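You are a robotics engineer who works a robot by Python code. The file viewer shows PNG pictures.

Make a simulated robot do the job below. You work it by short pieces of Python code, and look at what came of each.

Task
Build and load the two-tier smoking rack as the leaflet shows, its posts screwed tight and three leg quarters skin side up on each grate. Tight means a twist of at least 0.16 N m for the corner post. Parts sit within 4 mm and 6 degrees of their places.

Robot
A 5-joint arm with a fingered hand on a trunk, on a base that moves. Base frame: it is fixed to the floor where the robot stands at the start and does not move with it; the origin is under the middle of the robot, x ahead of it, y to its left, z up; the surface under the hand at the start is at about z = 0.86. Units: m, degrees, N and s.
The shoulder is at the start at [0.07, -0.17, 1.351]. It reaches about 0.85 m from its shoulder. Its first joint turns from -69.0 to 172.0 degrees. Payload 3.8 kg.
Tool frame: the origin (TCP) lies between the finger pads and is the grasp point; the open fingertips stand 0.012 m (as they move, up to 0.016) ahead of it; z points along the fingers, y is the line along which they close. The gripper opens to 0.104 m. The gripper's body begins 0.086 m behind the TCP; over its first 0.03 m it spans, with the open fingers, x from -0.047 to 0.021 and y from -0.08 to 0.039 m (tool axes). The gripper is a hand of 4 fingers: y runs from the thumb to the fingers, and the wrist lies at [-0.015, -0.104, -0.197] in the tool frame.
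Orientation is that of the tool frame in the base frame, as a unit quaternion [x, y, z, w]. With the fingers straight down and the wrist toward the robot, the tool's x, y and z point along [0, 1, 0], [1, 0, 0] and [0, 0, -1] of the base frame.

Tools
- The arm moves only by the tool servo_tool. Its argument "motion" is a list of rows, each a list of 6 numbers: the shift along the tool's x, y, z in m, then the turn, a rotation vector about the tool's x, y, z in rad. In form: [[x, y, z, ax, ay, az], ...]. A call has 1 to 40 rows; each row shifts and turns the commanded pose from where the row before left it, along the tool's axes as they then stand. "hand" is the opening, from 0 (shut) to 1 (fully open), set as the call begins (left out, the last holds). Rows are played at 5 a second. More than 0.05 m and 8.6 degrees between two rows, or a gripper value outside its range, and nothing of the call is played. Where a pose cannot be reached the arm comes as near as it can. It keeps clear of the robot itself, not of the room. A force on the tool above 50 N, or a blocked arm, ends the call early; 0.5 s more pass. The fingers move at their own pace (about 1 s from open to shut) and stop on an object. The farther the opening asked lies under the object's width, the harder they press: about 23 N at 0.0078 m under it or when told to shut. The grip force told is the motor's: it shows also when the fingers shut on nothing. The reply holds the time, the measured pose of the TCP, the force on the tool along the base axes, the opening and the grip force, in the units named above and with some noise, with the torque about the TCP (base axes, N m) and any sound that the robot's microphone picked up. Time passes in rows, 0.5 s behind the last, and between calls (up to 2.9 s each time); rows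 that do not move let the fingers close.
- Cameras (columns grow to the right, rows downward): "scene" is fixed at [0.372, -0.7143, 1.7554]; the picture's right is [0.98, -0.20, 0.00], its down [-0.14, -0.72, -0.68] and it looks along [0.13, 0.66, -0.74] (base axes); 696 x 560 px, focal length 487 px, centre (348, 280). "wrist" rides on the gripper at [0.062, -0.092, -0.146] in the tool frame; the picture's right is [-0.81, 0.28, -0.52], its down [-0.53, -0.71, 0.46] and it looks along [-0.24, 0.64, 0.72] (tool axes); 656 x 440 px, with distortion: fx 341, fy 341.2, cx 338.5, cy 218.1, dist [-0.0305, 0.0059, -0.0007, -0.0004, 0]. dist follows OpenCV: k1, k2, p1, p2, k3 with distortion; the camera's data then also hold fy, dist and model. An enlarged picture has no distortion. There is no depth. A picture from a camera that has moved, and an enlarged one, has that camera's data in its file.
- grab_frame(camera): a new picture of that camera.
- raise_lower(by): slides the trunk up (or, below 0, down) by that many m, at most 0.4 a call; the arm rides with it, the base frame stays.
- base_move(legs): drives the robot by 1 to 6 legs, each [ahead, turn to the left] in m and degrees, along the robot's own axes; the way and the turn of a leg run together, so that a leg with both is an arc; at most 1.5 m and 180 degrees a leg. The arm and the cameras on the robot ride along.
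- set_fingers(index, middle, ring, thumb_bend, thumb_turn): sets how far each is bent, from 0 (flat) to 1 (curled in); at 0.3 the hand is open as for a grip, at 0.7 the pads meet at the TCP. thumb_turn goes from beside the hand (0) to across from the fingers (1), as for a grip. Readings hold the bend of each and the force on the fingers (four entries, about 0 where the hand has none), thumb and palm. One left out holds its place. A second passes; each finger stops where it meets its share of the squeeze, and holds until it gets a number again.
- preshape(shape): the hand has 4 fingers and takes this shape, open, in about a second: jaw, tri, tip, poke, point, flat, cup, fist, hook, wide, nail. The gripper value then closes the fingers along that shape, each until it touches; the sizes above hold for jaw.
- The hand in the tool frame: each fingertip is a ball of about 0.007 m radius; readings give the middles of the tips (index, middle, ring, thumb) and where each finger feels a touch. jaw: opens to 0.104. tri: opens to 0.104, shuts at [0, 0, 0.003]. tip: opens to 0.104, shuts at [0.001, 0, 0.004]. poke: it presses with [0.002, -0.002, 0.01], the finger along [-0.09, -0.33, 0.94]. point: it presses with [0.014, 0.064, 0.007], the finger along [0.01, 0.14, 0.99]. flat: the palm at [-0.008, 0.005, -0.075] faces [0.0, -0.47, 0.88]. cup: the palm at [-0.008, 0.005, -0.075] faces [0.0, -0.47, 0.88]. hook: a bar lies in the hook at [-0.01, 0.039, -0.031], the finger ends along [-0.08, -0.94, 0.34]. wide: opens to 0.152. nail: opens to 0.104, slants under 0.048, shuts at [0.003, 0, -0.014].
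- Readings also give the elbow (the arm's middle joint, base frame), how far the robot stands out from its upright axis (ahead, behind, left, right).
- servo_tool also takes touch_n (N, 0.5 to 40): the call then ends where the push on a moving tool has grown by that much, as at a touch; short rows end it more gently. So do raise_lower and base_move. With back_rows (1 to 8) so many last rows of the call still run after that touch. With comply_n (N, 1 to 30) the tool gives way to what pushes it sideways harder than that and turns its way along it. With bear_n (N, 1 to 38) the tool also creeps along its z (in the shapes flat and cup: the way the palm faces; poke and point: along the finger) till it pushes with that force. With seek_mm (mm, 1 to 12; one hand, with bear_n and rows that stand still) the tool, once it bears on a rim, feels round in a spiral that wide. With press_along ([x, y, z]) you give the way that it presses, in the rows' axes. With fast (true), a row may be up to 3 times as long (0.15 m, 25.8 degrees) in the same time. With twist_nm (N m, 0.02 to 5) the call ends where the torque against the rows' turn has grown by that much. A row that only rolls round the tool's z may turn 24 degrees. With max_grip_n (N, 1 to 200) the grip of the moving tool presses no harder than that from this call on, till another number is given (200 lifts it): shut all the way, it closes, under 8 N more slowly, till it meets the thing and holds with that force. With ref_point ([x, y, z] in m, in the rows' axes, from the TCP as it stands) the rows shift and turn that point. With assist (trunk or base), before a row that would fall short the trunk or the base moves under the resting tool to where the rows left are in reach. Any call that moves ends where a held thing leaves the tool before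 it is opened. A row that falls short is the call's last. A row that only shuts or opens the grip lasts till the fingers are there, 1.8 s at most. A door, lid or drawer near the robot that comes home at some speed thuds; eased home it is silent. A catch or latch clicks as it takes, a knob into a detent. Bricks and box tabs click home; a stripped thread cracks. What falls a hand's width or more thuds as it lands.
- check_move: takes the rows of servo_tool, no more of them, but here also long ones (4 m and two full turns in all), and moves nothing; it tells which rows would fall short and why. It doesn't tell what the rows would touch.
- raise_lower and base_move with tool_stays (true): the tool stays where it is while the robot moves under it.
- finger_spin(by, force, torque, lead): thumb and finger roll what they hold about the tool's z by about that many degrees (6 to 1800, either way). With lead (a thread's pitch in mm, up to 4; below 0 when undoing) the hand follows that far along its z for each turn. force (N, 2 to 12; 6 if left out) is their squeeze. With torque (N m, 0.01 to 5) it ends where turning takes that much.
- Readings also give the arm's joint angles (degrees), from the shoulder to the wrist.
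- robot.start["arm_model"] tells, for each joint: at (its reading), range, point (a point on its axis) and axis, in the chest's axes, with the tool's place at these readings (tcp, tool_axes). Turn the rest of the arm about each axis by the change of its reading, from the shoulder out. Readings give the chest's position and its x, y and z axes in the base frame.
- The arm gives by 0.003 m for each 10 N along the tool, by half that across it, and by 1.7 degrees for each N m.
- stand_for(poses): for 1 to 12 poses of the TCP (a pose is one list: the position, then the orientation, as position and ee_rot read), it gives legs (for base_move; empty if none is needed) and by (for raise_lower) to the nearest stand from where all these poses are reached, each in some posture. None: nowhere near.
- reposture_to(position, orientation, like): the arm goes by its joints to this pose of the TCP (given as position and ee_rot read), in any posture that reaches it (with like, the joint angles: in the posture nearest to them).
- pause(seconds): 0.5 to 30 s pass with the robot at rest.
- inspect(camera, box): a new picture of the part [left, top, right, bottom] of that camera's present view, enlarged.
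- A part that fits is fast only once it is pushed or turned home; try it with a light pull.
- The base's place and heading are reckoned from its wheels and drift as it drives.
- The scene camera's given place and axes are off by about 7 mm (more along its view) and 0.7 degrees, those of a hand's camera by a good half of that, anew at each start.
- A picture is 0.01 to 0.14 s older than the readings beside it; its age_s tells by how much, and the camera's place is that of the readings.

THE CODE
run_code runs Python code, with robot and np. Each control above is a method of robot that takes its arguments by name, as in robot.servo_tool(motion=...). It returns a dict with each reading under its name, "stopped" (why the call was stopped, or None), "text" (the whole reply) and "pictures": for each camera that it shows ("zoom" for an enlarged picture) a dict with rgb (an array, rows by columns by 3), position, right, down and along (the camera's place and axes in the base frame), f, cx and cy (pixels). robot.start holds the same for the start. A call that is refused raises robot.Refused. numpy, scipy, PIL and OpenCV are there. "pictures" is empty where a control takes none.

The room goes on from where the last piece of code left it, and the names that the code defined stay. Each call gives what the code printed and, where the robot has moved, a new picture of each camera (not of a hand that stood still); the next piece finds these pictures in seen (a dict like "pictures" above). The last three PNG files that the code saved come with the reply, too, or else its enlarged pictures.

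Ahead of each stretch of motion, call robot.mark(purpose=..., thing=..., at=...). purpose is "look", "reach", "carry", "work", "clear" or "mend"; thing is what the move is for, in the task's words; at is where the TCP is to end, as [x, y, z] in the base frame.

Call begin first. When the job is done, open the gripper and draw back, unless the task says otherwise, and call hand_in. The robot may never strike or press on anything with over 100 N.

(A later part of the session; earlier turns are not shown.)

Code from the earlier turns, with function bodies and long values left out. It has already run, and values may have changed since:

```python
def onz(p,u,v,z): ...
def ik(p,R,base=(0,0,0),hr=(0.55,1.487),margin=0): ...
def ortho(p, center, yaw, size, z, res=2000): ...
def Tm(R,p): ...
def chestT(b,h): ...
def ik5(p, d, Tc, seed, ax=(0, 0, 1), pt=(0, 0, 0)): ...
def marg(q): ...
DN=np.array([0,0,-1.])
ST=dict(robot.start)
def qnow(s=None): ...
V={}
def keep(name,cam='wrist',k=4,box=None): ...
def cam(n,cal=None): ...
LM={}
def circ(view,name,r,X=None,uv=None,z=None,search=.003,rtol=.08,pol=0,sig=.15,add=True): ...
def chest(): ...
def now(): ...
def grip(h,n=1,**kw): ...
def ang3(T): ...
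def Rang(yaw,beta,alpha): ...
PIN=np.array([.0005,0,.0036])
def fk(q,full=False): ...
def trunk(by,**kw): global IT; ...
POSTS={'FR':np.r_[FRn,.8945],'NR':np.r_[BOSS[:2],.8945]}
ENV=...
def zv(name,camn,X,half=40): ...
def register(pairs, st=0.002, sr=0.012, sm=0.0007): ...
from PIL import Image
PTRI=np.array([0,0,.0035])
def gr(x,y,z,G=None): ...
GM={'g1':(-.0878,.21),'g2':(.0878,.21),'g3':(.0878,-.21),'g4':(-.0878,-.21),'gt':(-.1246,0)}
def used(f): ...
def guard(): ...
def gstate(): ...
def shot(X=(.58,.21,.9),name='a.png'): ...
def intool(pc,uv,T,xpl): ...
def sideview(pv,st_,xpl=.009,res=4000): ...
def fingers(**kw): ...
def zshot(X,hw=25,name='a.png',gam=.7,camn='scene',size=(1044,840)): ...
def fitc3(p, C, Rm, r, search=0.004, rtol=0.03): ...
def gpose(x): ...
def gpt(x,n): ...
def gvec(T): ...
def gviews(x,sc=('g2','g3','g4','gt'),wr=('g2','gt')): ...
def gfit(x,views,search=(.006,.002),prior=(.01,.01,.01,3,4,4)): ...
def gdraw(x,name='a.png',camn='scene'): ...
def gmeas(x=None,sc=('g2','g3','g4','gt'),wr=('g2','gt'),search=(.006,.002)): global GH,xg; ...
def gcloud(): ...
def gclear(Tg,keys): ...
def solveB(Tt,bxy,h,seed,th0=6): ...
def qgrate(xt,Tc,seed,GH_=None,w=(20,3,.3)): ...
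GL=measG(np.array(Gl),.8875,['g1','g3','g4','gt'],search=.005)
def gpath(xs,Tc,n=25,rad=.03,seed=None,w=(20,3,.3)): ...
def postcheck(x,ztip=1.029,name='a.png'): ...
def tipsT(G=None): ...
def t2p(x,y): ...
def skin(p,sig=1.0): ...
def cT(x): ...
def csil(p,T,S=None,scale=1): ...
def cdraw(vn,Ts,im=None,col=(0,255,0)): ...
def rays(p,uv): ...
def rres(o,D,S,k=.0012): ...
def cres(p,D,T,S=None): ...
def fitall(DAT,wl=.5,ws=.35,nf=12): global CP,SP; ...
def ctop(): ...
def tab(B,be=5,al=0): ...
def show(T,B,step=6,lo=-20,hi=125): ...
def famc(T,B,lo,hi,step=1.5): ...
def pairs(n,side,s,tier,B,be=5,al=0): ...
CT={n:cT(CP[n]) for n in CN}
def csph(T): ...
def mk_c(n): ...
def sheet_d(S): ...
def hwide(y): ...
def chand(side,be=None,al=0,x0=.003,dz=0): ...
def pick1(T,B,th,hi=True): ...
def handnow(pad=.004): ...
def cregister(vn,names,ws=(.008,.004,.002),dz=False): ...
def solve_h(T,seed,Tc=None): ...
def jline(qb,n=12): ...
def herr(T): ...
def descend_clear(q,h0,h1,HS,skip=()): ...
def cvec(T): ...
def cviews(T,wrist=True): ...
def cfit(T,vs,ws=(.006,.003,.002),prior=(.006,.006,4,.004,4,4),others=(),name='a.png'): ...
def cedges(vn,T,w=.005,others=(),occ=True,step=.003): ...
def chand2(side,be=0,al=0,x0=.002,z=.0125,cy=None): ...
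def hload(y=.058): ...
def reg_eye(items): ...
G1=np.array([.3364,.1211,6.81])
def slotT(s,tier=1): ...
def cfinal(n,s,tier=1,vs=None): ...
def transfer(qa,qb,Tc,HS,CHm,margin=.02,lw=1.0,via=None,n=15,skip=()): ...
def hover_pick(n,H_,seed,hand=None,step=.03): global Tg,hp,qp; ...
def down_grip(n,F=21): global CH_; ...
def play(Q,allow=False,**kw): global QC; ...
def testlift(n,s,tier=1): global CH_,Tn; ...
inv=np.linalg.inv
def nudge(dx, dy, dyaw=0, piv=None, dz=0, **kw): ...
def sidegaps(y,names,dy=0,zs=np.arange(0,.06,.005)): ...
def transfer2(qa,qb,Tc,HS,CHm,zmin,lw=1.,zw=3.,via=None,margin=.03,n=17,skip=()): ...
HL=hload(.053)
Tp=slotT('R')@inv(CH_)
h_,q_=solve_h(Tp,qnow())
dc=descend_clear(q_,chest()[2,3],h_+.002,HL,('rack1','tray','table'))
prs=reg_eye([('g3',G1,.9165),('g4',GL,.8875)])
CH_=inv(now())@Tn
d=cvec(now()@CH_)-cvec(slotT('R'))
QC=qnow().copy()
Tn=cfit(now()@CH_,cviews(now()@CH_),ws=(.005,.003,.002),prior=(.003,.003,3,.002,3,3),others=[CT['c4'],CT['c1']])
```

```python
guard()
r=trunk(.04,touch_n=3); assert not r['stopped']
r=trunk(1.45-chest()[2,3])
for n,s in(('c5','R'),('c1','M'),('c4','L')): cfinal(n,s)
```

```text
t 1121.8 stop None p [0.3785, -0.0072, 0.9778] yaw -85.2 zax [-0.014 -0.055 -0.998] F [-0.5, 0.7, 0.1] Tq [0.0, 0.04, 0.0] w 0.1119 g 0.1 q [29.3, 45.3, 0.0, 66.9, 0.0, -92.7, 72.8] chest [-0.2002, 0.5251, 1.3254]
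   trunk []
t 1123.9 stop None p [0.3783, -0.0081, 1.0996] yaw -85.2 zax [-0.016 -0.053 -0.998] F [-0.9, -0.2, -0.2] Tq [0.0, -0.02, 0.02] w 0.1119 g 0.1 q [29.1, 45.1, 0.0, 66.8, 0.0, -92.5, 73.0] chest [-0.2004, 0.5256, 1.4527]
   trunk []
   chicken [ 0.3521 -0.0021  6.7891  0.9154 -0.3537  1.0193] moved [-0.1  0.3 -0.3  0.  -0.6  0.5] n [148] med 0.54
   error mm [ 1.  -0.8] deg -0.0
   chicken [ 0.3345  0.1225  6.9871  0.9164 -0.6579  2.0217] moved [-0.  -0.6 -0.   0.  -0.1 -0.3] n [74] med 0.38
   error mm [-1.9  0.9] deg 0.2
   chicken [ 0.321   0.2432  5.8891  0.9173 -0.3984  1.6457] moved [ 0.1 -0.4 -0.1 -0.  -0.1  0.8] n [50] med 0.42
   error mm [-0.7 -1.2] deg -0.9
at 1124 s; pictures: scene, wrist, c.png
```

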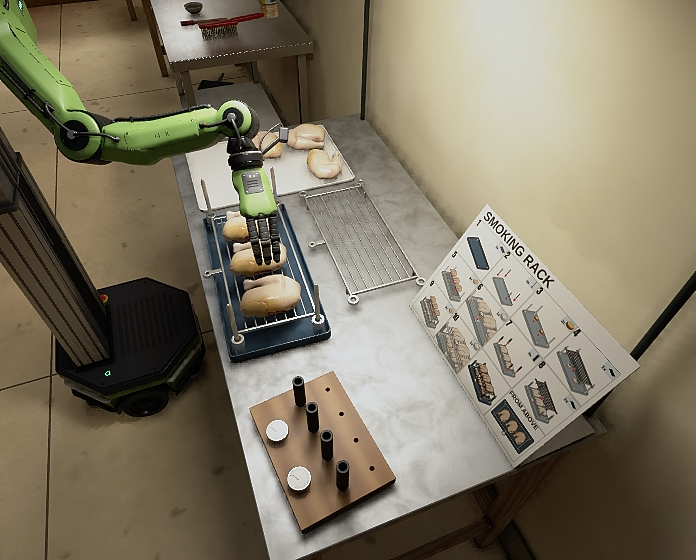

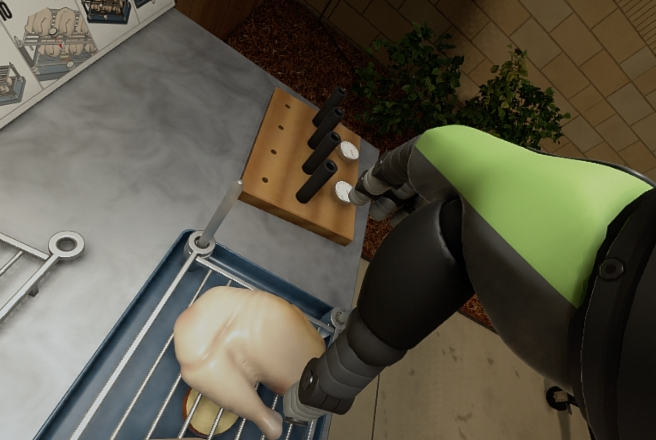

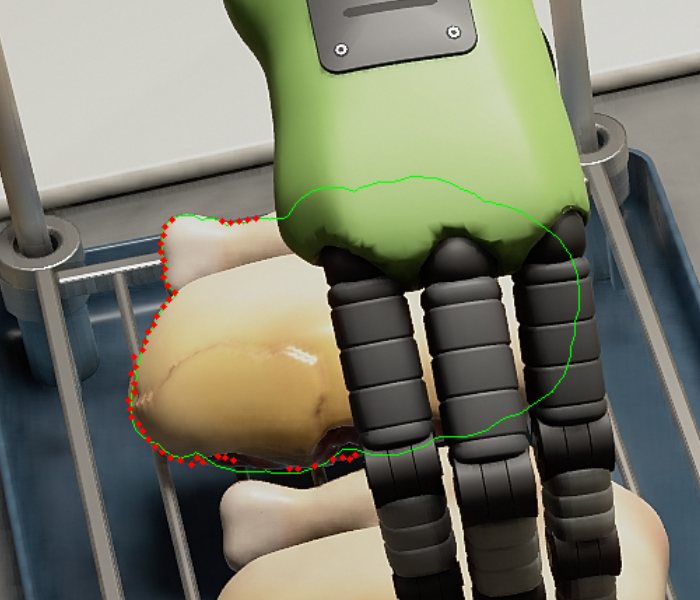

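```python
def zs(box,name):
    r=robot.inspect(camera='scene',box=box); im=r['pictures']['zoom']['rgb']; Image.fromarray(np.clip(im,0,255).astype(np.uint8)).save(name); return r
zs([410,240,560,390],'l1.png'); zs([450,330,620,470],'l2.png'); zs([245,365,400,520],'l3.png')
print([k for k in V.keys()][:200])
```

```text
['w0', 's0', 'w1', 's1', 'w2', 's2', 'w3', 'w4', 's3', 'w5', 'w6', 's4', 's5', 'w7', 's6', 'w8', 's7', 'w9', 's8', 'w10', 'wt', 'sh', 'wh', 'w11', 'w12', 's9', 'w13', 'w14', 's10', 'w15', 's11', 'wa', 'sa', 'wg0', 'wg1', 'wg2', 'wg3', 'wt2', 'wt3', 'w16', 'w17', 'w18', 'sg1', 'sg2', 'sg3', 'sg', 'sNow', 'wNow', 'gd', 'gds', 'gv_sg2', 'gv_sg3', 'gv_sg4', 'gv_sgt', 'gv_wg2', 'gv_wgt', 'w19', 'gv_sg1', 'pc', 'wc', 'cs', 'cw', 'tmp']
at 1124 s; pictures: l1.png, l2.png, l3.png
```

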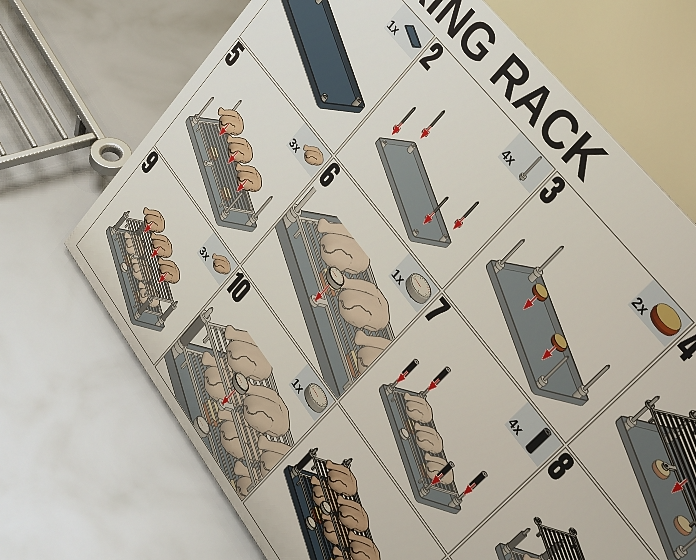

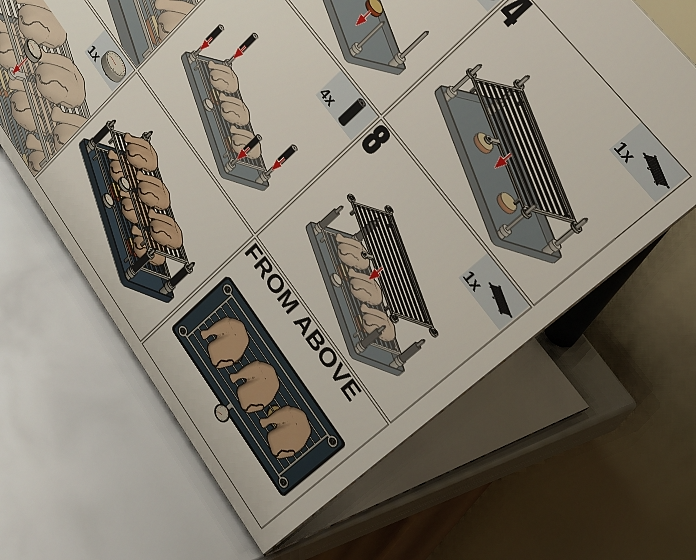

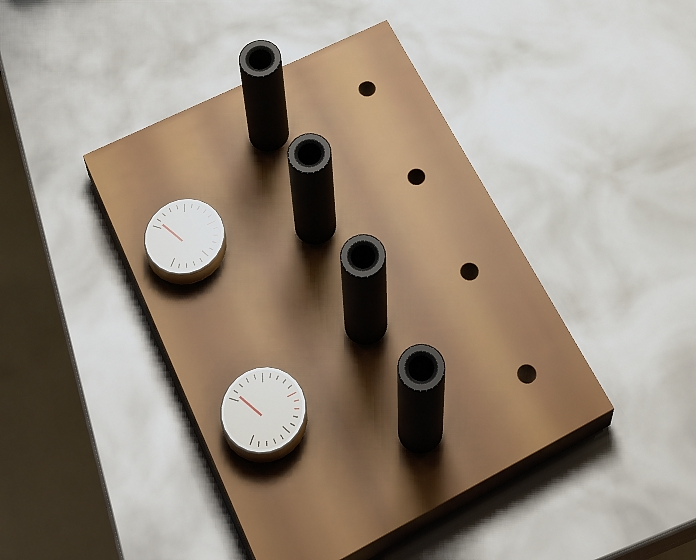

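```python
print(LM)
print(PTRI,PIN)
ims=[]
for n,X in(('d1',[.334,-.306,.896]),('d2',[.363,-.401,.896])):
    zv('ds','scene',np.array(X),25); c=circ('ds',n,.0202,X=np.array(X),add=False,search=.006); print(n,c)
    o=ortho(cam('ds'),c[:2],0,(.06,.06),.896,res=10000); ims.append(o if isinstance(o,np.ndarray) else o[0])
Image.fromarray(np.clip(np.hstack(ims),0,255).astype(np.uint8)).save('a.png')
```

```text
{'L270_340': array([ 0.7778, -0.1321,  1.0151]), 'L270_570': array([ 0.7352, -0.1402,  0.9404]), 'L270_720': array([ 0.7074, -0.1455,  0.8916]), 'L510_110': array([ 0.8401, -0.2231,  1.0898]), 'L510_340': array([ 0.798 , -0.2312,  1.0155]), 'L510_570': array([ 0.7556, -0.2394,  0.9412]), 'L510_720': array([ 0.728 , -0.2447,  0.8926]), 'L60_570': array([ 0.7171, -0.0525,  0.9397]), 'L60_720': array([ 0.6892, -0.0578,  0.8906]), 'L750_110': array([ 0.8598, -0.3212,  1.0898]), 'L750_340': array([ 0.8179, -0.3293,  1.016 ]), 'L750_570': array([ 0.7758, -0.3376,  0.942 ]), 'L750_720': array([ 0.7484, -0.3429,  0.8937]), 'L930_110': array([ 0.8745, -0.3941,  1.0899]), 'L930_340': array([ 0.8327, -0.4023,  1.0163]), 'L930_570': array([ 0.7909, -0.4105,  0.9426]), 'L930_720': array([ 0.7635, -0.4159,  0.8945]), 'col1': array([ 0.4424, -0.2317,  0.8961]), 'col2': array([ 0.4594, -0.2893,  0.8961]), 'col3': array([ 0.4765, -0.3468,  0.8962]), 'col4': array([ 0.4937, -0.4042,  0.8961]), 'sl1': array([ 0.3851, -0.2491,  0.9624]), 'sl2': array([ 0.402 , -0.3064,  0.9625]), 'sl3': array([ 0.4192, -0.3638,  0.9624]), 'sl4': array([ 0.4364, -0.4208,  0.9623]), 'd1': array([ 0.3341, -0.3057,  0.8961]), 'd2': array([ 0.3626, -0.4014,  0.8961]), 'NR': array([ 0.2738, -0.0967,  0.8946]), 'FL': array([0.3977, 0.3412, 0.8945]), 'FR': array([ 0.4482, -0.0756,  0.8945]), 'NL': array([0.2233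, 0.3201, 0.8946]), 'g1': array([0.4798, 0.4005, 0.9162]), 'g2': array([0.6529, 0.43  , 0.9162]), 'g3': array([0.7234, 0.0161, 0.9162]), 'g4': array([ 0.5503, -0.0134,  0.9162]), 'gt': array([0.4787, 0.1876, 0.9162]), 'ap1': array([0.7288, 0.4773, 0.8763]), 'ap2': array([ 0.6161, -0.1036,  0.8763]), 'tip1': array([ 0.4424, -0.2317,  1.017 ]), 'tip2': array([ 0.4596, -0.2892,  1.0159]), 'FRn': array([ 0.4478, -0.076 ,  0.8945]), 'B_': array([0.2233, 0.3201, 0.8946])}
[0.     0.     0.0035] [0.0005 0.     0.0036]
d1 [ 0.3342 -0.3056  0.896 ]
d2 [ 0.3627 -0.4013  0.896 ]
at 1124 s; pictures: a.png
```

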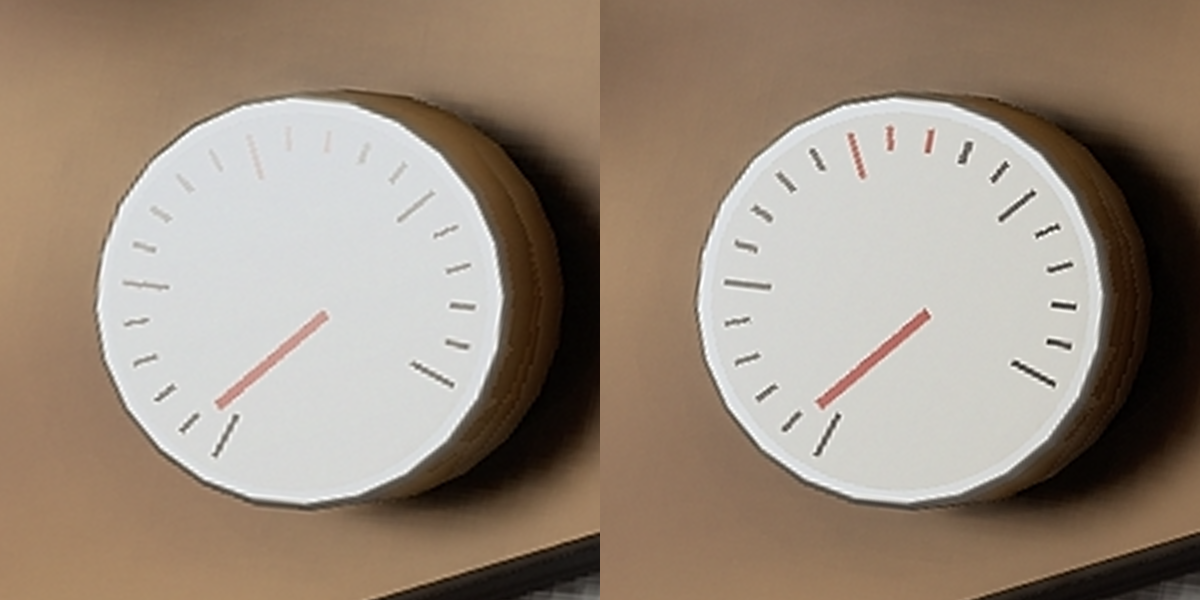

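```python
TAB1=gr(*GM['gt'],.9165,G1); print(TAB1,POSTS)
def vsol(p,Tc,seeds=([0,10,100,-70,10],[-10,40,110,-70,80],[-30,60,110,-50,120],[20,20,70,-70,-30])):
    best=None
    for s in seeds:
        q,e=ik5(np.array(p,float),DN,Tc,np.array(s,float),(0,0,1),PTRI); q=(q+180)%360-180
        if e<1e-5 and (best is None or marg(q)>marg(best)): best=q
        if best is not None and marg(best)>12: break
    return best
pts={'d1':[*LM['d1'][:2],.89],'tab':[*TAB1[:2],.924]}
for k in('sl1','sl4'): pts[k]=[*LM[k][:2],.95]
for k in POSTS: pts[k+'h']=[*POSTS[k][:2],1.115]; pts[k]=[*POSTS[k][:2],.985]
import time; t0=time.time(); res=[]
for by in(0,.05,.1):
  for th in(-10,0,10,20):
    for h in(1.40,1.44,1.485):
        b=(-.14-0.17*0+0.0,by,th); Tc=chestT(b,h); m={}
        for k,p in pts.items():
            q=vsol(p,Tc); m[k]=-1 if q is None else round(marg(q))
        res.append((b,h,m)); print(b,h,' '.join(f'{k}:{v}' for k,v in m.items() if v<10))
print(time.time()-t0)
```

```text
[0.2127 0.1063 0.9165] {'FR': array([ 0.4478, -0.076 ,  0.8945]), 'NR': array([ 0.2733, -0.0968,  0.8945]), 'FL': array([0.398 , 0.3406, 0.8945]), 'NL': array([0.2233, 0.3201, 0.8946])}
(-0.14, 0, -10) 1.4 tab:-59 FRh:2 FR:4 NRh:-4 NR:1 FLh:-1 FL:-1 NLh:-37 NL:-30
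(-0.14, 0, -10) 1.44 tab:-80 FRh:3 FR:5 NRh:0 NR:2 FLh:-1 FL:-1 NLh:-35 NL:-28
(-0.14, 0, -10) 1.485 tab:-15 FRh:4 FR:6 NRh:0 NR:4 FLh:-1 FL:-1 NLh:-32 NL:-25
(-0.14, 0, 0) 1.4 tab:-14 NRh:-3 FLh:-21 FL:-1 NLh:-31 NL:-24
(-0.14, 0, 0) 1.44 tab:-13 NRh:5 FLh:-20 FL:-1 NLh:-29 NL:-22
(-0.14, 0, 0) 1.485 tab:-11 FLh:-18 FL:-1 NLh:-26 NL:-20
(-0.14, 0, 10) 1.4 tab:-10 NRh:-5 FLh:-13 FL:-10 NLh:-25 NL:-19
(-0.14, 0, 10) 1.44 tab:-7 NRh:-1 FLh:-12 FL:-8 NLh:-23 NL:-17
(-0.14, 0, 10) 1.485 tab:-5 NRh:4 FLh:-11 FL:-1 NLh:-21 NL:-16
(-0.14, 0, 20) 1.4 tab:-1 FRh:6 NRh:-10 NR:6 FLh:-5 FL:-2 NLh:-19 NL:-14
(-0.14, 0, 20) 1.44 tab:1 NRh:0 FLh:-4 FL:-1 NLh:-17 NL:-13
(-0.14, 0, 20) 1.485 tab:3 NRh:0 FLh:-3 FL:0 NLh:-16 NL:-11
(-0.14, 0.05, -10) 1.4 tab:-14 FRh:8 FR:9 NRh:-2 NR:9 FLh:-26 FL:-1 NLh:-34 NL:-27
(-0.14, 0.05, -10) 1.44 tab:-15 FRh:8 NRh:8 FLh:-25 FL:-1 NLh:-32 NL:-25
(-0.14, 0.05, -10) 1.485 tab:-13 FRh:9 NRh:8 FLh:-23 FL:-1 NLh:-30 NL:-22
(-0.14, 0.05, 0) 1.4 tab:-12 NRh:-3 FLh:-19 FL:-15 NLh:-28 NL:-22
(-0.14, 0.05, 0) 1.44 tab:-10 NRh:3 FLh:-18 FL:-13 NLh:-26 NL:-19
(-0.14, 0.05, 0) 1.485 tab:-7 NRh:8 FLh:-16 FL:-1 NLh:-24 NL:-17
(-0.14, 0.05, 10) 1.4 tab:-4 NRh:-6 NR:9 FLh:-11 FL:-8 NLh:-21 NL:-15
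(-0.14, 0.05, 10) 1.44 tab:-2 NRh:-2 FLh:-10 FL:-7 NLh:-69 NL:-16
(-0.14, 0.05, 10) 1.485 tab:1 NRh:3 FLh:-9 FL:-5 NLh:-83 NL:-14
(-0.14, 0.05, 20) 1.4 d1:-1 tab:5 FRh:3 NRh:-14 NR:6 FLh:-2 FL:0 NLh:-17 NL:-13
(-0.14, 0.05, 20) 1.44 tab:7 NRh:-6 FLh:-2 FL:1 NLh:-16 NL:-12
(-0.14, 0.05, 20) 1.485 tab:9 NRh:5 FLh:-1 FL:2 NLh:-14 NL:-10
(-0.14, 0.1, -10) 1.4 tab:-13 NRh:-1 FLh:-24 FL:-19 NLh:-35 NL:-26
(-0.14, 0.1, -10) 1.44 tab:-12 NRh:9 FLh:-22 FL:-17 NLh:-32 NL:-71
(-0.14, 0.1, -10) 1.485 tab:-8 sl4:-1 FLh:-21 FL:-1 NLh:-29 NL:-20
(-0.14, 0.1, 0) 1.4 tab:-7 NRh:-3 FLh:-17 FL:-13 NLh:-46 NL:-83
(-0.14, 0.1, 0) 1.44 tab:-4 NRh:3 FLh:-16 FL:-11 NLh:-58 NL:-77
(-0.14, 0.1, 0) 1.485 tab:-1 NRh:8 FLh:-14 FL:-9 NLh:-1 NL:-69
(-0.14, 0.1, 10) 1.4 tab:3 FRh:9 NRh:-10 FLh:-9 FL:-5 NLh:-1 NL:-13
(-0.14, 0.1, 10) 1.44 tab:5 NRh:-1 FLh:-8 FL:-4 NLh:-1 NL:-14
(-0.14, 0.1, 10) 1.485 tab:7 NRh:4 FLh:-7 FL:-3 NLh:-94 NL:-13
(-0.14, 0.1, 20) 1.4 d1:-1 sl1:-1 NRh:-24 FLh:1 FL:3 NLh:-14 NL:-11
(-0.14, 0.1, 20) 1.44 d1:-1 sl1:-1 NRh:-10 FLh:1 FL:4 NLh:-13 NL:-10
(-0.14, 0.1, 20) 1.485 d1:-1 NRh:1 FLh:2 FL:5 NLh:-12 NL:-8
13.562620162963867
at 1124 s; pictures: none, as the robot has not moved
```

```python
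def vall(p,Tc,pt=PTRI):
    out=[]
    for s in ([0,10,100,-70,10],[-10,40,110,-70,80],[-30,60,110,-50,120],[30,30,50,-60,60],[20,70,50,-60,100],[-40,100,90,20,90]):
        q,e=ik5(np.array(p,float),DN,Tc,np.array(s,float),(0,0,1),pt); q=(q+180)%360-180
        if e<1e-5 and marg(q)>5 and not any(np.abs(q-o).max()<1 for o in out): out.append(q)
    return out
for k in('sl2','sl3'): pts[k]=[*LM[k][:2],.95]
pts['d2']=[*LM['d2'][:2],.89]; pts['tab2']=[*TAB1[:2],1.015]
for Bc in((-.135,.226),(-.135,.15)):
  print(Bc)
  for th in(-15,-5,5,15,25,35,45):
    line_=f' th{th}: '
    for k,p in pts.items():
        hs=[h for h in(1.2,1.27,1.34,1.41,1.485) if vall(p,chestT((*Bc,th),h))]
        if hs: line_+=f'{k}[{hs[0]:.2f}-{hs[-1]:.2f}] '
    print(line_)
```

```text
(-0.135, 0.226)
 th-15: d1[1.20-1.49] sl1[1.20-1.49] sl4[1.20-1.27] FRh[1.34-1.49] FR[1.20-1.49] NRh[1.49-1.49] NR[1.34-1.49] sl2[1.20-1.49] sl3[1.20-1.41] d2[1.20-1.34] 
 th-5: d1[1.20-1.49] tab[1.34-1.49] sl1[1.20-1.49] sl4[1.20-1.34] FRh[1.34-1.49] FR[1.20-1.49] NRh[1.34-1.49] NR[1.20-1.49] sl2[1.20-1.49] sl3[1.20-1.41] d2[1.20-1.41] tab2[1.49-1.49] 
 th5: d1[1.20-1.49] tab[1.41-1.49] sl1[1.20-1.49] sl4[1.20-1.34] FRh[1.20-1.49] FR[1.20-1.49] NR[1.41-1.49] sl2[1.20-1.49] sl3[1.20-1.41] d2[1.20-1.41] tab2[1.49-1.49] 
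 th15: d1[1.20-1.49] tab[1.27-1.49] sl1[1.20-1.49] sl4[1.20-1.34] FRh[1.20-1.49] FR[1.20-1.49] NR[1.49-1.49] FLh[1.41-1.49] FL[1.27-1.49] sl2[1.20-1.49] sl3[1.20-1.41] d2[1.20-1.34] tab2[1.49-1.49] 
 th25: d1[1.27-1.41] tab[1.34-1.49] sl1[1.34-1.34] sl4[1.20-1.27] FRh[1.49-1.49] FR[1.34-1.49] NR[1.49-1.49] FLh[1.41-1.49] FL[1.27-1.49] NL[1.49-1.49] sl2[1.20-1.41] sl3[1.20-1.34] d2[1.20-1.27] tab2[1.49-1.49] 
 th35: d1[1.27-1.41] tab[1.49-1.49] sl1[1.34-1.49] FR[1.41-1.41] FLh[1.41-1.49] FL[1.34-1.49] NL[1.41-1.49] sl2[1.27-1.41] sl3[1.20-1.34] d2[1.27-1.34] 
 th45: d1[1.34-1.49] tab[1.49-1.49] sl1[1.34-1.49] FR[1.49-1.49] FLh[1.20-1.49] FL[1.20-1.49] NLh[1.41-1.41] NL[1.27-1.49] sl2[1.41-1.49] sl3[1.34-1.34] d2[1.34-1.34] 
(-0.135, 0.15)
 th-15: d1[1.20-1.49] sl1[1.20-1.49] sl4[1.20-1.41] FRh[1.34-1.49] FR[1.20-1.49] NRh[1.49-1.49] NR[1.34-1.49] sl2[1.20-1.49] sl3[1.20-1.49] d2[1.20-1.41] 
 th-5: d1[1.20-1.49] sl1[1.20-1.49] sl4[1.20-1.41] FRh[1.34-1.49] FR[1.27-1.49] NRh[1.27-1.49] NR[1.20-1.49] sl2[1.20-1.49] sl3[1.20-1.49] d2[1.20-1.49] 
 th5: d1[1.20-1.49] tab[1.41-1.49] sl1[1.20-1.49] sl4[1.20-1.41] FRh[1.41-1.49] FR[1.27-1.49] NRh[1.49-1.49] NR[1.34-1.49] sl2[1.20-1.49] sl3[1.20-1.49] d2[1.20-1.49] tab2[1.49-1.49] 
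 th15: d1[1.27-1.49] tab[1.41-1.49] sl1[1.27-1.49] sl4[1.20-1.41] FRh[1.20-1.49] FR[1.20-1.49] NR[1.41-1.49] sl2[1.20-1.49] sl3[1.20-1.49] d2[1.20-1.49] tab2[1.49-1.49] 
 th25: d1[1.34-1.41] tab[1.41-1.49] sl1[1.41-1.41] sl4[1.20-1.34] FRh[1.49-1.49] FR[1.34-1.49] NR[1.49-1.49] FLh[1.41-1.49] FL[1.27-1.49] sl2[1.34-1.41] sl3[1.20-1.49] d2[1.20-1.34] tab2[1.34-1.49] 
 th35: d1[1.41-1.49] tab[1.41-1.49] sl1[1.41-1.49] sl4[1.20-1.34] FR[1.41-1.41] NR[1.49-1.49] FLh[1.41-1.49] FL[1.27-1.49] NLh[1.49-1.49] NL[1.41-1.49] sl2[1.34-1.49] sl3[1.20-1.41] d2[1.20-1.41] tab2[1.49-1.49] 
 th45: d1[1.41-1.49] tab[1.41-1.49] sl1[1.49-1.49] sl4[1.34-1.34] FR[1.49-1.49] FLh[1.41-1.49] FL[1.34-1.49] NL[1.41-1.49] sl2[1.34-1.49] sl3[1.34-1.41] d2[1.20-1.41]
at 1124 s; pictures: none, as the robot has not moved
```

```python
Bc=(-.135,.226)
def rep(k,ths,hs,p=None):
    for th in ths:
        s=f'{k} th{th}: '
        for h in hs:
            Tc=chestT((*Bc,th),h)
            for q in vall(pts[k] if p is None else p,Tc): s+=f'| h{h} {q.round().astype(int).tolist()} m{marg(q):.0f} y{ang3(Tc@fk(q))[0]:.0f} '
        print(s)
rep('d1',(5,10,15,20),(1.3,1.4,1.485)); rep('tab',(5,10,15,20,30),(1.35,1.42,1.485))
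rep('NRh',(-10,-5,0),(1.42,1.485),[*POSTS['NR'][:2],1.10]); rep('NLh',(40,45,50,55),(1.42,1.485),[*POSTS['NL'][:2],1.10]); rep('FLh',(20,25,30),(1.42,1.485),[*POSTS['FL'][:2],1.10])
```

```text
d1 th5: | h1.3 [-58, 104, 85, -7, 120] m8 y-14 | h1.4 [12, 38, 66, -82, 90] m33 y-94 | h1.485 [9, 35, 53, -50, 70] m51 y-67 
d1 th10: | h1.3 [56, 43, 11, -105, 140] m9 y-174 | h1.3 [-53, 94, 70, 24, 89] m13 y17 | h1.4 [34, 38, 30, -92, 121] m23 y-141 | h1.485 [8, 37, 50, -58, 87] m48 y-82 
d1 th15: | h1.3 [-54, 90, 59, 41, 76] m12 y32 | h1.485 [22, 38, 27, -67, 108] m25 y-113 
d1 th20: | h1.3 [-56, 86, 50, 53, 69] m10 y41 
tab th5: | h1.42 [-26, -1, 127, -64, -1] m17 y6 | h1.485 [-26, -1, 113, -51, -1] m22 y6 
tab th10: | h1.42 [-29, 5, 128, -62, 8] m16 y6 | h1.485 [-28, 4, 115, -49, 6] m27 y7 
tab th15: | h1.42 [-33, 12, 129, -60, 17] m15 y8 | h1.485 [-31, 10, 116, -48, 14] m28 y9 
tab th20: | h1.42 [-37, 19, 130, -57, 26] m14 y11 | h1.485 [-35, 15, 116, -45, 21] m28 y12 
tab th30: | h1.42 [-49, 39, 129, -44, 43] m15 y25 | h1.485 [-44, 27, 116, -37, 33] m22 y22 
NRh th-10: | h1.42 [10, 16, 131, -108, 27] m7 y-35 | h1.485 [2, 15, 125, -93, 26] m19 y-32 
NRh th-5: | h1.42 [-45, 122, 119, -2, 92] m21 y34 | h1.485 [-1, 22, 127, -95, 39] m17 y-38 
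NRh th0: | h1.485 [-5, 29, 129, -99, 54] m15 y-45 
NLh th40: 
NLh th45: 
NLh th50: 
NLh th55: 
FLh th20: | h1.42 [22, -11, 113, -100, -17] m12 y38 | h1.485 [16, -10, 107, -87, -17] m13 y36 
FLh th25: | h1.42 [20, -5, 117, -100, -7] m15 y32 | h1.485 [14, -4, 111, -88, -7] m19 y32 
FLh th30: | h1.42 [18, 2, 120, -102, 3] m13 y27 | h1.485 [12, 2, 114, -89, 3] m25 y27
at 1124 s; pictures: none, as the robot has not moved
```

```python
import time; t0=time.time()
def scan(p,Bc,ths,hr,yaws=range(-170,181,10)):
    out={}
    for th in ths:
        o=[(x[2],y,x[0],x[1]) for y in yaws for x in ik(np.array(p),Rang(y,0,0),(*Bc,th),hr=hr,margin=5)]
        if o: out[th]=max(o,key=lambda x:x[0])
    return out
items={'sl4':([*LM['sl4'][:2],.945],(1.2,1.487)),'sl1':([*LM['sl1'][:2],.945],(1.2,1.487)),'d2':([*LM['d2'][:2],.893],(1.15,1.487)),
 'NRh':([*POSTS['NR'][:2],1.10],(1.3,1.487)),'NLh':([*POSTS['NL'][:2],1.10],(1.3,1.487)),'FLh':([*POSTS['FL'][:2],1.10],(1.3,1.487))}
for Bc in((-.135,.226),(-.18,.21),(-.2,.15),(-.17,.12),(-.22,.2)):
    print(Bc)
    for k,(p,hr) in items.items():
        o=scan(p,Bc,range(-10,71,10),hr); print('  ',k,' '.join(f'{th}:m{x[0]:.0f}{"H" if x[3][1]>70 else ""}' for th,x in o.items()))
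print(time.time()-t0)
```

```text
(-0.135, 0.226)
   sl4 0:m31 10:m35 20:m13 30:m7H
   sl1 -10:m34 0:m42 10:m38 20:m13H 30:m16H 40:m18 50:m14 60:m16H 70:m13H
   d2 -10:m45 0:m39 10:m28 20:m13H 30:m14H 40:m15 50:m17H 60:m18H
   NRh -10:m14H 0:m16H
   NLh 50:m11H
   FLh 40:m11H 50:m18H
(-0.18, 0.21)
   sl4 10:m17
   sl1 -10:m41 0:m51 10:m55 20:m38 30:m14H 40:m17 50:m23 60:m12H 70:m15H
   d2 -10:m43 0:m36 10:m37 20:m15 30:m13H 40:m13
   NRh 0:m22H 10:m11H
   NLh 40:m7H 50:m15H
   FLh 50:m21H 60:m12H
(-0.2, 0.15)
   sl4 10:m33 20:m27 30:m8H 40:m7H
   sl1 -10:m35 0:m46 10:m51 20:m35 30:m13H 40:m16 50:m20 70:m18H
   d2 -10:m42 0:m41 10:m40 20:m22 30:m13H 40:m16 50:m17H 60:m14H 70:m13H
   NRh 0:m11H 10:m17H
   NLh 50:m16H 60:m14H
   FLh 50:m19 60:m17H 70:m10H
(-0.17, 0.12)
   sl4 0:m45 10:m36 20:m28 30:m13H 40:m14H 50:m13
   sl1 -10:m34 0:m36 10:m41 20:m37 30:m14H 40:m17 50:m16 60:m17
   d2 -10:m46 0:m54 10:m49 20:m19 30:m15H 40:m19 50:m20 60:m19H 70:m10H
   NRh 0:m9H 10:m17H
   NLh 60:m18H 70:m6H
   FLh 20:m5 50:m21 60:m21H 70:m11H
(-0.22, 0.2)
   sl4 
   sl1 0:m38 10:m48 20:m45 30:m13H 40:m15H 50:m19 60:m16H 70:m18H
   d2 -10:m15 0:m40 10:m34 20:m25 30:m12H 40:m10H
   NRh 0:m16H 10:m16H
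   NLh 30:m7 40:m8H 50:m17H
   FLh 40:m6 50:m23H 60:m15H
13.700685501098633
at 1124 s; pictures: none, as the robot has not moved
```

```python
t0=time.time()
def vlow(p,Tc):
    best=None
    for s in([0,10,100,-70,10],[-10,40,110,-70,80],[10,-10,110,-90,-20]):
        q,e=ik5(np.array(p,float),DN,Tc,np.array(s,float),(0,0,1),PTRI); q=(q+180)%360-180
        if e<1e-5 and q[1]<65 and (best is None or marg(q)>marg(best)): best=q
    return best
for Bc in((-.135,.226),(-.18,.21),(-.2,.15),(-.17,.12),(-.17,.16),(-.15,.08)):
    print(Bc)
    for k,p,h in(('sl4',[*LM['sl4'][:2],.945],1.3),('NR',[*POSTS['NR'][:2],1.095],1.485),('FR',[*POSTS['FR'][:2],1.095],1.485),('NL',[*POSTS['NL'][:2],1.095],1.485),('FL',[*POSTS['FL'][:2],1.095],1.485),('tab',[*TAB1[:2],.96],1.485),('tab2',[*TAB1[:2],1.04],1.485)):
        s=''
        for th in range(-10,71,5):
            q=vlow(p,chestT((*Bc,th),h))
            if q is not None and marg(q)>3: s+=f'{th}:{marg(q):.0f} '
        print('  ',k,s)
print(time.time()-t0)
```

```text
(-0.135, 0.226)
   sl4 -10:20 -5:29 0:32 5:32 10:29 15:22 20:13 
   NR -10:20 -5:17 0:16 5:11 
   FR -10:27 -5:33 0:31 5:28 10:24 15:17 20:6 
   NL 25:4 30:3 
   FL 15:7 20:13 25:19 30:25 35:26 40:24 45:21 50:17 55:11 
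   tab -10:6 -5:11 0:17 5:22 10:22 15:21 20:20 25:20 30:19 35:12 40:5 55:5 60:10 65:11 70:6 
   tab2 -10:3 -5:9 0:10 5:8 10:6 15:5 20:4 25:4 
(-0.18, 0.21)
   sl4 5:13 10:17 15:14 20:7 
   NR -10:26 -5:24 0:21 5:16 10:8 
   FR -10:25 -5:30 0:36 5:33 10:30 15:25 20:18 25:6 70:5 
   NL 25:7 30:10 35:7 40:5 
   FL 10:4 15:9 20:14 25:20 30:26 35:29 40:26 45:24 50:19 55:12 
   tab -10:5 -5:10 0:15 5:20 10:26 15:25 20:24 25:23 30:22 35:22 40:14 45:5 55:8 60:15 65:12 70:5 
   tab2 -5:8 0:13 5:14 10:12 15:10 20:9 25:7 30:7 55:4 
(-0.2, 0.15)
   sl4 -5:27 0:34 5:37 10:37 15:34 20:28 25:18 30:8 
   NR -10:24 -5:25 0:22 5:20 10:18 15:12 
   FR -10:19 -5:24 0:30 5:36 10:33 15:30 20:25 25:18 30:6 
   NL 30:8 35:14 40:14 45:11 50:9 55:7 60:5 65:4 
   FL 15:5 20:10 25:15 30:21 35:27 40:31 45:29 50:26 55:21 60:14 
   tab 0:7 5:12 10:17 15:22 20:27 25:26 30:24 35:23 40:23 45:21 50:12 60:4 65:12 70:16 
   tab2 0:4 5:10 10:16 15:15 20:13 25:11 30:9 35:8 40:7 60:6 65:5 
(-0.17, 0.12)
   sl4 -10:45 -5:43 0:39 5:34 10:29 15:25 20:22 25:24 30:13 
   NR -10:20 -5:19 0:16 5:14 10:12 15:10 20:8 
   FR -10:16 -5:22 0:27 5:33 10:30 15:27 20:23 25:16 30:4 
   NL 35:7 40:13 45:12 50:9 55:7 60:5 
   FL 20:6 25:11 30:16 35:22 40:28 45:29 50:27 55:23 60:18 65:10 
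   tab 5:6 10:11 15:16 20:21 25:24 30:22 35:21 40:21 45:21 50:16 55:9 70:6 
   tab2 10:8 15:12 20:10 25:9 30:7 35:6 40:5 45:6 70:3 
(-0.17, 0.16)
   sl4 -10:35 -5:41 0:44 5:41 10:37 15:34 20:28 25:18 30:7 55:3 
   NR -10:23 -5:20 0:17 5:15 10:14 15:8 
   FR -10:20 -5:26 0:32 5:33 10:30 15:26 20:20 25:11 
   NL 30:6 35:12 40:9 45:7 50:5 
   FL 15:4 20:9 25:14 30:20 35:26 40:29 45:27 50:24 55:19 60:12 
   tab 0:7 5:12 10:17 15:22 20:24 25:22 30:21 35:21 40:21 45:15 50:7 65:8 70:14 
   tab2 0:4 5:10 10:12 15:10 20:9 25:7 30:6 35:5 
(-0.15, 0.08)
   sl4 -10:39 -5:35 0:31 5:25 10:18 15:11 20:8 25:11 30:10 
   NR -10:14 -5:15 0:12 5:10 10:7 15:6 20:4 25:3 
   FR -10:12 -5:17 0:23 5:29 10:29 15:27 20:23 25:18 30:9 
   NL 40:6 45:12 50:13 55:10 60:8 65:5 70:4 
   FL 25:7 30:12 35:17 40:23 45:29 50:29 55:26 60:23 65:17 70:8 
   tab 10:3 15:8 20:13 25:18 30:22 35:21 40:20 45:19 50:19 55:16 60:10 
   tab2 15:5 20:11 25:9 30:7 35:5 40:4 45:3 50:4 
50.673646688461304
at 1124 s; pictures: none, as the robot has not moved
```

```python
S4=(-.2,.15); Bc=S4
rep('tab',(10,15,20),(1.38,1.43,1.47))
for th in(10,13,16,20):
    for y in(15,20,25,30,35):
        print(th,y,[(round(x[0],3),x[1].round().tolist(),round(x[2])) for x in ik(np.array([*LM['d1'][:2],.8945]),Rang(y,0,0),(*S4,th),hr=(1.1,1.487),margin=3)])
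p=cam('ds'); keep('s_all','scene',1); print([onz(cam('s_all'),175,70,z).round(2) for z in(.7,.8,.9)])
```

```text
tab th10: | h1.38 [-13, -7, 125, -76, -12] m16 y18 | h1.43 [-15, -7, 116, -65, -11] m16 y17 | h1.47 [-15, -6, 109, -57, -10] m17 y16 
tab th15: | h1.38 [-15, -1, 127, -75, -2] m17 y16 | h1.43 [-17, -1, 119, -65, -1] m22 y16 | h1.47 [-17, -1, 111, -57, -1] m22 y16 
tab th20: | h1.38 [-18, 6, 129, -75, 9] m15 y15 | h1.43 [-20, 5, 120, -64, 8] m24 y15 | h1.47 [-20, 5, 112, -56, 7] m28 y16 
10 15 [(np.float64(1.266), [-52.0, 106.0, 81.0, 12.0, 102.0], 14)]
10 20 [(np.float64(1.259), [-52.0, 106.0, 79.0, 17.0, 98.0], 14)]
10 25 [(np.float64(1.252), [-51.0, 106.0, 77.0, 22.0, 94.0], 15)]
10 30 [(np.float64(1.243), [-51.0, 107.0, 75.0, 27.0, 91.0], 15)]
10 35 [(np.float64(1.234), [-51.0, 107.0, 73.0, 32.0, 88.0], 15)]
13 15 [(np.float64(1.287), [-53.0, 100.0, 79.0, 12.0, 99.0], 13)]
13 20 [(np.float64(1.281), [-52.0, 101.0, 77.0, 17.0, 95.0], 14)]
13 25 [(np.float64(1.274), [-52.0, 101.0, 75.0, 22.0, 92.0], 14)]
13 30 [(np.float64(1.266), [-52.0, 102.0, 73.0, 27.0, 88.0], 14)]
13 35 [(np.float64(1.257), [-52.0, 103.0, 71.0, 32.0, 85.0], 14)]
16 15 [(np.float64(1.306), [-53.0, 96.0, 77.0, 12.0, 96.0], 13)]
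16 20 [(np.float64(1.301), [-53.0, 96.0, 75.0, 17.0, 93.0], 13)]
16 25 [(np.float64(1.294), [-53.0, 96.0, 73.0, 22.0, 89.0], 13)]
16 30 [(np.float64(1.286), [-53.0, 97.0, 71.0, 27.0, 86.0], 13)]
16 35 [(np.float64(1.278), [-53.0, 98.0, 69.0, 32.0, 83.0], 13)]
20 15 [(np.float64(1.33), [-53.0, 89.0, 74.0, 13.0, 93.0], 13)]
20 20 [(np.float64(1.325), [-53.0, 90.0, 72.0, 18.0, 90.0], 13)]
20 25 [(np.float64(1.318), [-53.0, 90.0, 70.0, 23.0, 86.0], 13)]
20 30 [(np.float64(1.311), [-53.0, 91.0, 68.0, 28.0, 83.0], 13)]
20 35 [(np.float64(1.302), [-54.0, 92.0, 66.0, 33.0, 80.0], 12)]
[array([0.03, 1.69, 0.7 ]), array([0.06, 1.46, 0.8 ]), array([0.1 , 1.23, 0.9 ])]
at 1124 s; pictures: 1759_zoom.png, 1760_zoom.png, 1761_zoom.png
```

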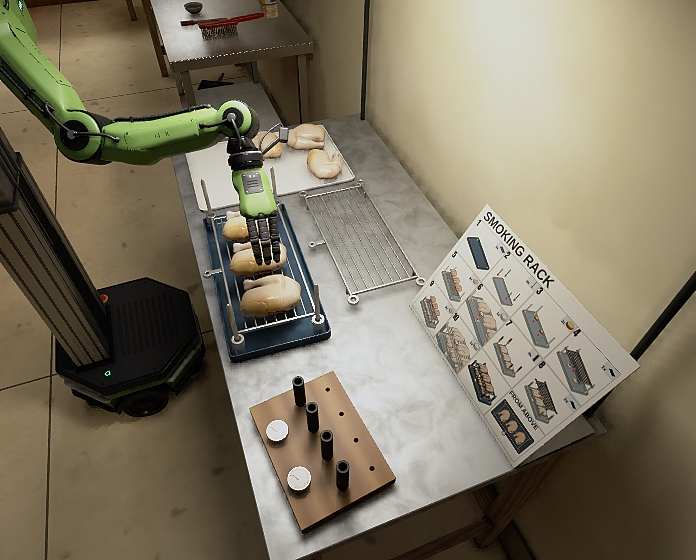

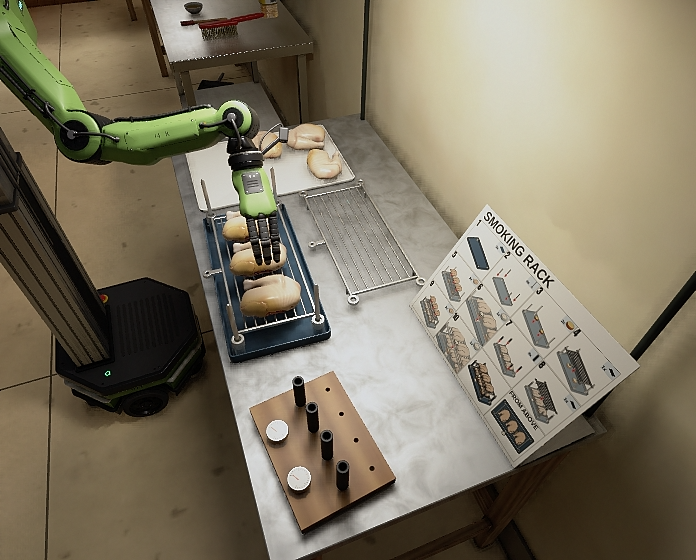

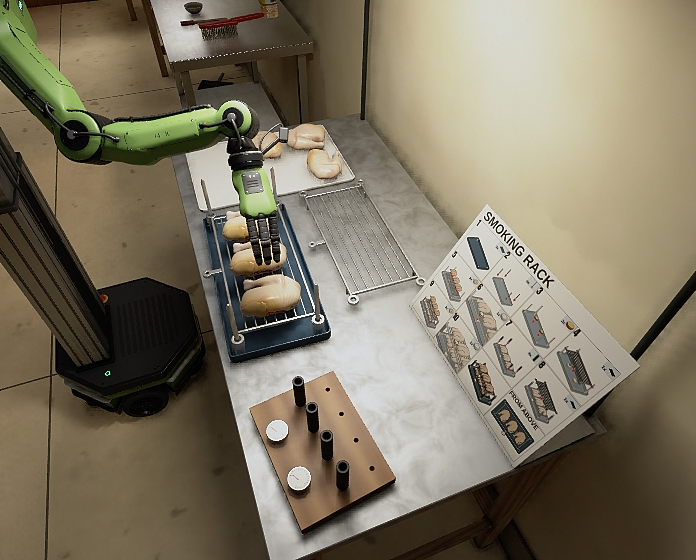

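```python
def htri(y):
    S=hwide(y).copy(); S[7:13,0]=.009; S[13:19,0]=-.009
    return S
TZ=.9165+.0075+.0036
for yaw in range(-120,121,15):
    T=Tm(Rang(yaw,0,0),[*TAB1[:2],TZ]); H=htri(.034); S=np.c_[H[:,:3]@T[:3,:3].T+T[:3,3],H[:,3]]
    g=min(ENV[n](S).min() for n in('c1','c4','c5'))
    o=[(th,round(x[0],2),x[1].round().astype(int).tolist(),round(x[2])) for th in range(0,100,5) for x in ik(T[:3,3],T[:3,:3],(*S4,th),hr=(1.1,1.45),margin=8)]
    print(yaw,round(g*1e3,1),o[:1],o[len(o)//2:len(o)//2+1],o[-1:])
```

```text
-120 38.7 [] [] []
-105 48.0 [] [] []
-90 42.8 [] [] []
-75 33.8 [] [] []
-60 23.6 [] [] []
-45 12.9 [(65, np.float64(1.42), [-45, 39, 127, -102, 133], 13)] [(65, np.float64(1.42), [-45, 39, 127, -102, 133], 13)] [(65, np.float64(1.42), [-45, 39, 127, -102, 133], 13)]
-30 4.8 [] [] []
-15 1.5 [] [] []
0 1.4 [] [] []
15 -1.1 [(20, np.float64(1.41), [-19, 5, 125, -69, 8], 19)] [(30, np.float64(1.41), [-27, 19, 128, -66, 29], 16)] [(35, np.float64(1.39), [-32, 29, 132, -68, 43], 12)]
30 -1.4 [] [] []
45 3.0 [(40, np.float64(1.35), [-54, 76, 135, -42, 72], 9)] [(45, np.float64(1.4), [-53, 59, 126, -36, 59], 13)] [(45, np.float64(1.4), [-53, 59, 126, -36, 59], 13)]
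60 11.2 [(35, np.float64(1.32), [-55, 94, 135, -30, 74], 9)] [(45, np.float64(1.4), [-57, 70, 124, -24, 58], 9)] [(50, np.float64(1.44), [-57, 60, 116, -19, 52], 9)]
75 21.4 [(25, np.float64(1.25), [-46, 121, 136, -13, 82], 8)] [(30, np.float64(1.29), [-52, 110, 133, -16, 73], 11)] [(35, np.float64(1.33), [-56, 99, 129, -16, 66], 10)]
90 31.6 [(20, np.float64(1.15), [-31, 136, 133, 11, 85], 11)] [(30, np.float64(1.3), [-53, 115, 128, -3, 65], 13)] [(35, np.float64(1.33), [-58, 105, 124, -3, 59], 8)]
105 41.0 [(25, np.float64(1.23), [-45, 130, 126, 14, 65], 17)] [(30, np.float64(1.29), [-54, 121, 123, 9, 57], 12)] [(30, np.float64(1.29), [-54, 121, 123, 9, 57], 12)]
120 32.1 [(25, np.float64(1.21), [-44, 136, 123, 26, 57], 11)] [(30, np.float64(1.28), [-55, 128, 119, 20, 50], 11)] [(30, np.float64(1.28), [-55, 128, 119, 20, 50], 11)]
at 1124 s; pictures: none, as the robot has not moved
```

```python
for yaw in (70,80,90,100,110):
    o=[(th,round(float(x[0]),2),x[1].round().astype(int).tolist(),round(x[2])) for th in range(0,60,5) for x in ik(np.array([*LM['d1'][:2],.8945]),Rang(yaw,0,0),(*S4,th),hr=(1.05,1.45),margin=5)]
    print('d1',yaw,o)
for yaw in (60,65,70,75,80,90):
    o=[(th,round(float(x[0]),2),x[1].round().astype(int).tolist(),round(x[2])) for th in range(15,60,4) for x in ik(np.array([*TAB1[:2],TZ]),Rang(yaw,0,0),(*S4,th),hr=(1.05,1.45),margin=5)]
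    print('tab',yaw,o)
```

```text
d1 70 [(10, 1.14, [-51, 117, 55, 71, 68], 15), (15, 1.19, [-55, 109, 53, 68, 63], 11), (20, 1.22, [-58, 102, 50, 68, 60], 8), (25, 1.25, [-59, 96, 46, 69, 58], 7), (30, 1.26, [-60, 90, 42, 71, 56], 6), (35, 1.27, [-61, 84, 36, 74, 54], 5), (40, 1.28, [-61, 78, 29, 78, 53], 5), (45, 1.27, [-60, 73, 21, 84, 52], 6)]
d1 80 [(10, 1.09, [-52, 120, 48, 83, 62], 14), (15, 1.16, [-57, 113, 48, 79, 58], 9), (20, 1.2, [-59, 106, 45, 78, 54], 7)]
d1 90 [(15, 1.13, [-59, 116, 41, 89, 51], 7)]
d1 100 []
d1 110 []
tab 60 [(31, 1.29, [-52, 104, 138, -30, 81], 6), (35, 1.32, [-55, 94, 135, -30, 74], 9), (39, 1.35, [-56, 84, 131, -28, 67], 10), (43, 1.38, [-57, 75, 126, -26, 61], 9), (47, 1.42, [-57, 66, 121, -22, 55], 9), (51, 1.45, [-57, 58, 115, -18, 51], 9)]
tab 65 [(27, 1.26, [-49, 115, 138, -24, 85], 6), (31, 1.3, [-53, 105, 136, -25, 78], 8), (35, 1.33, [-55, 95, 133, -25, 71], 11), (39, 1.36, [-57, 86, 129, -24, 65], 9), (43, 1.38, [-58, 78, 125, -21, 59], 8), (47, 1.41, [-58, 69, 120, -19, 55], 8), (51, 1.44, [-58, 62, 115, -15, 50], 8)]
tab 70 [(23, 1.22, [-43, 125, 139, -16, 89], 5), (27, 1.27, [-49, 115, 137, -20, 81], 7), (31, 1.3, [-53, 106, 134, -21, 74], 10), (35, 1.33, [-56, 97, 131, -20, 68], 10), (39, 1.36, [-58, 88, 127, -19, 63], 8), (43, 1.38, [-59, 80, 123, -17, 58], 7), (47, 1.41, [-60, 73, 119, -15, 53], 6), (51, 1.44, [-60, 66, 114, -12, 50], 6)]
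tab 75 [(19, 1.15, [-30, 136, 139, -2, 97], 5), (23, 1.22, [-42, 126, 137, -11, 86], 7), (27, 1.27, [-49, 116, 135, -15, 78], 9), (31, 1.3, [-53, 107, 132, -16, 72], 12), (35, 1.33, [-56, 99, 129, -16, 66], 10), (39, 1.36, [-58, 91, 126, -15, 61], 8), (43, 1.38, [-60, 83, 122, -13, 56], 6), (47, 1.41, [-61, 76, 118, -11, 52], 5)]
tab 80 [(19, 1.15, [-29, 137, 137, 3, 94], 7), (23, 1.22, [-42, 126, 135, -6, 82], 9), (27, 1.27, [-49, 117, 133, -10, 75], 11), (31, 1.3, [-54, 109, 130, -11, 69], 12), (35, 1.33, [-57, 101, 127, -12, 63], 9), (39, 1.36, [-59, 93, 124, -11, 59], 7), (43, 1.38, [-61, 86, 121, -10, 55], 5)]
tab 90 [(19, 1.11, [-23, 139, 133, 17, 90], 8), (23, 1.22, [-41, 129, 132, 3, 77], 12), (27, 1.27, [-49, 120, 130, -1, 69], 14), (31, 1.3, [-54, 113, 127, -3, 64], 12), (35, 1.33, [-58, 105, 124, -3, 59], 8), (39, 1.36, [-60, 98, 121, -3, 55], 6)]
at 1124 s; pictures: none, as the robot has not moved
```

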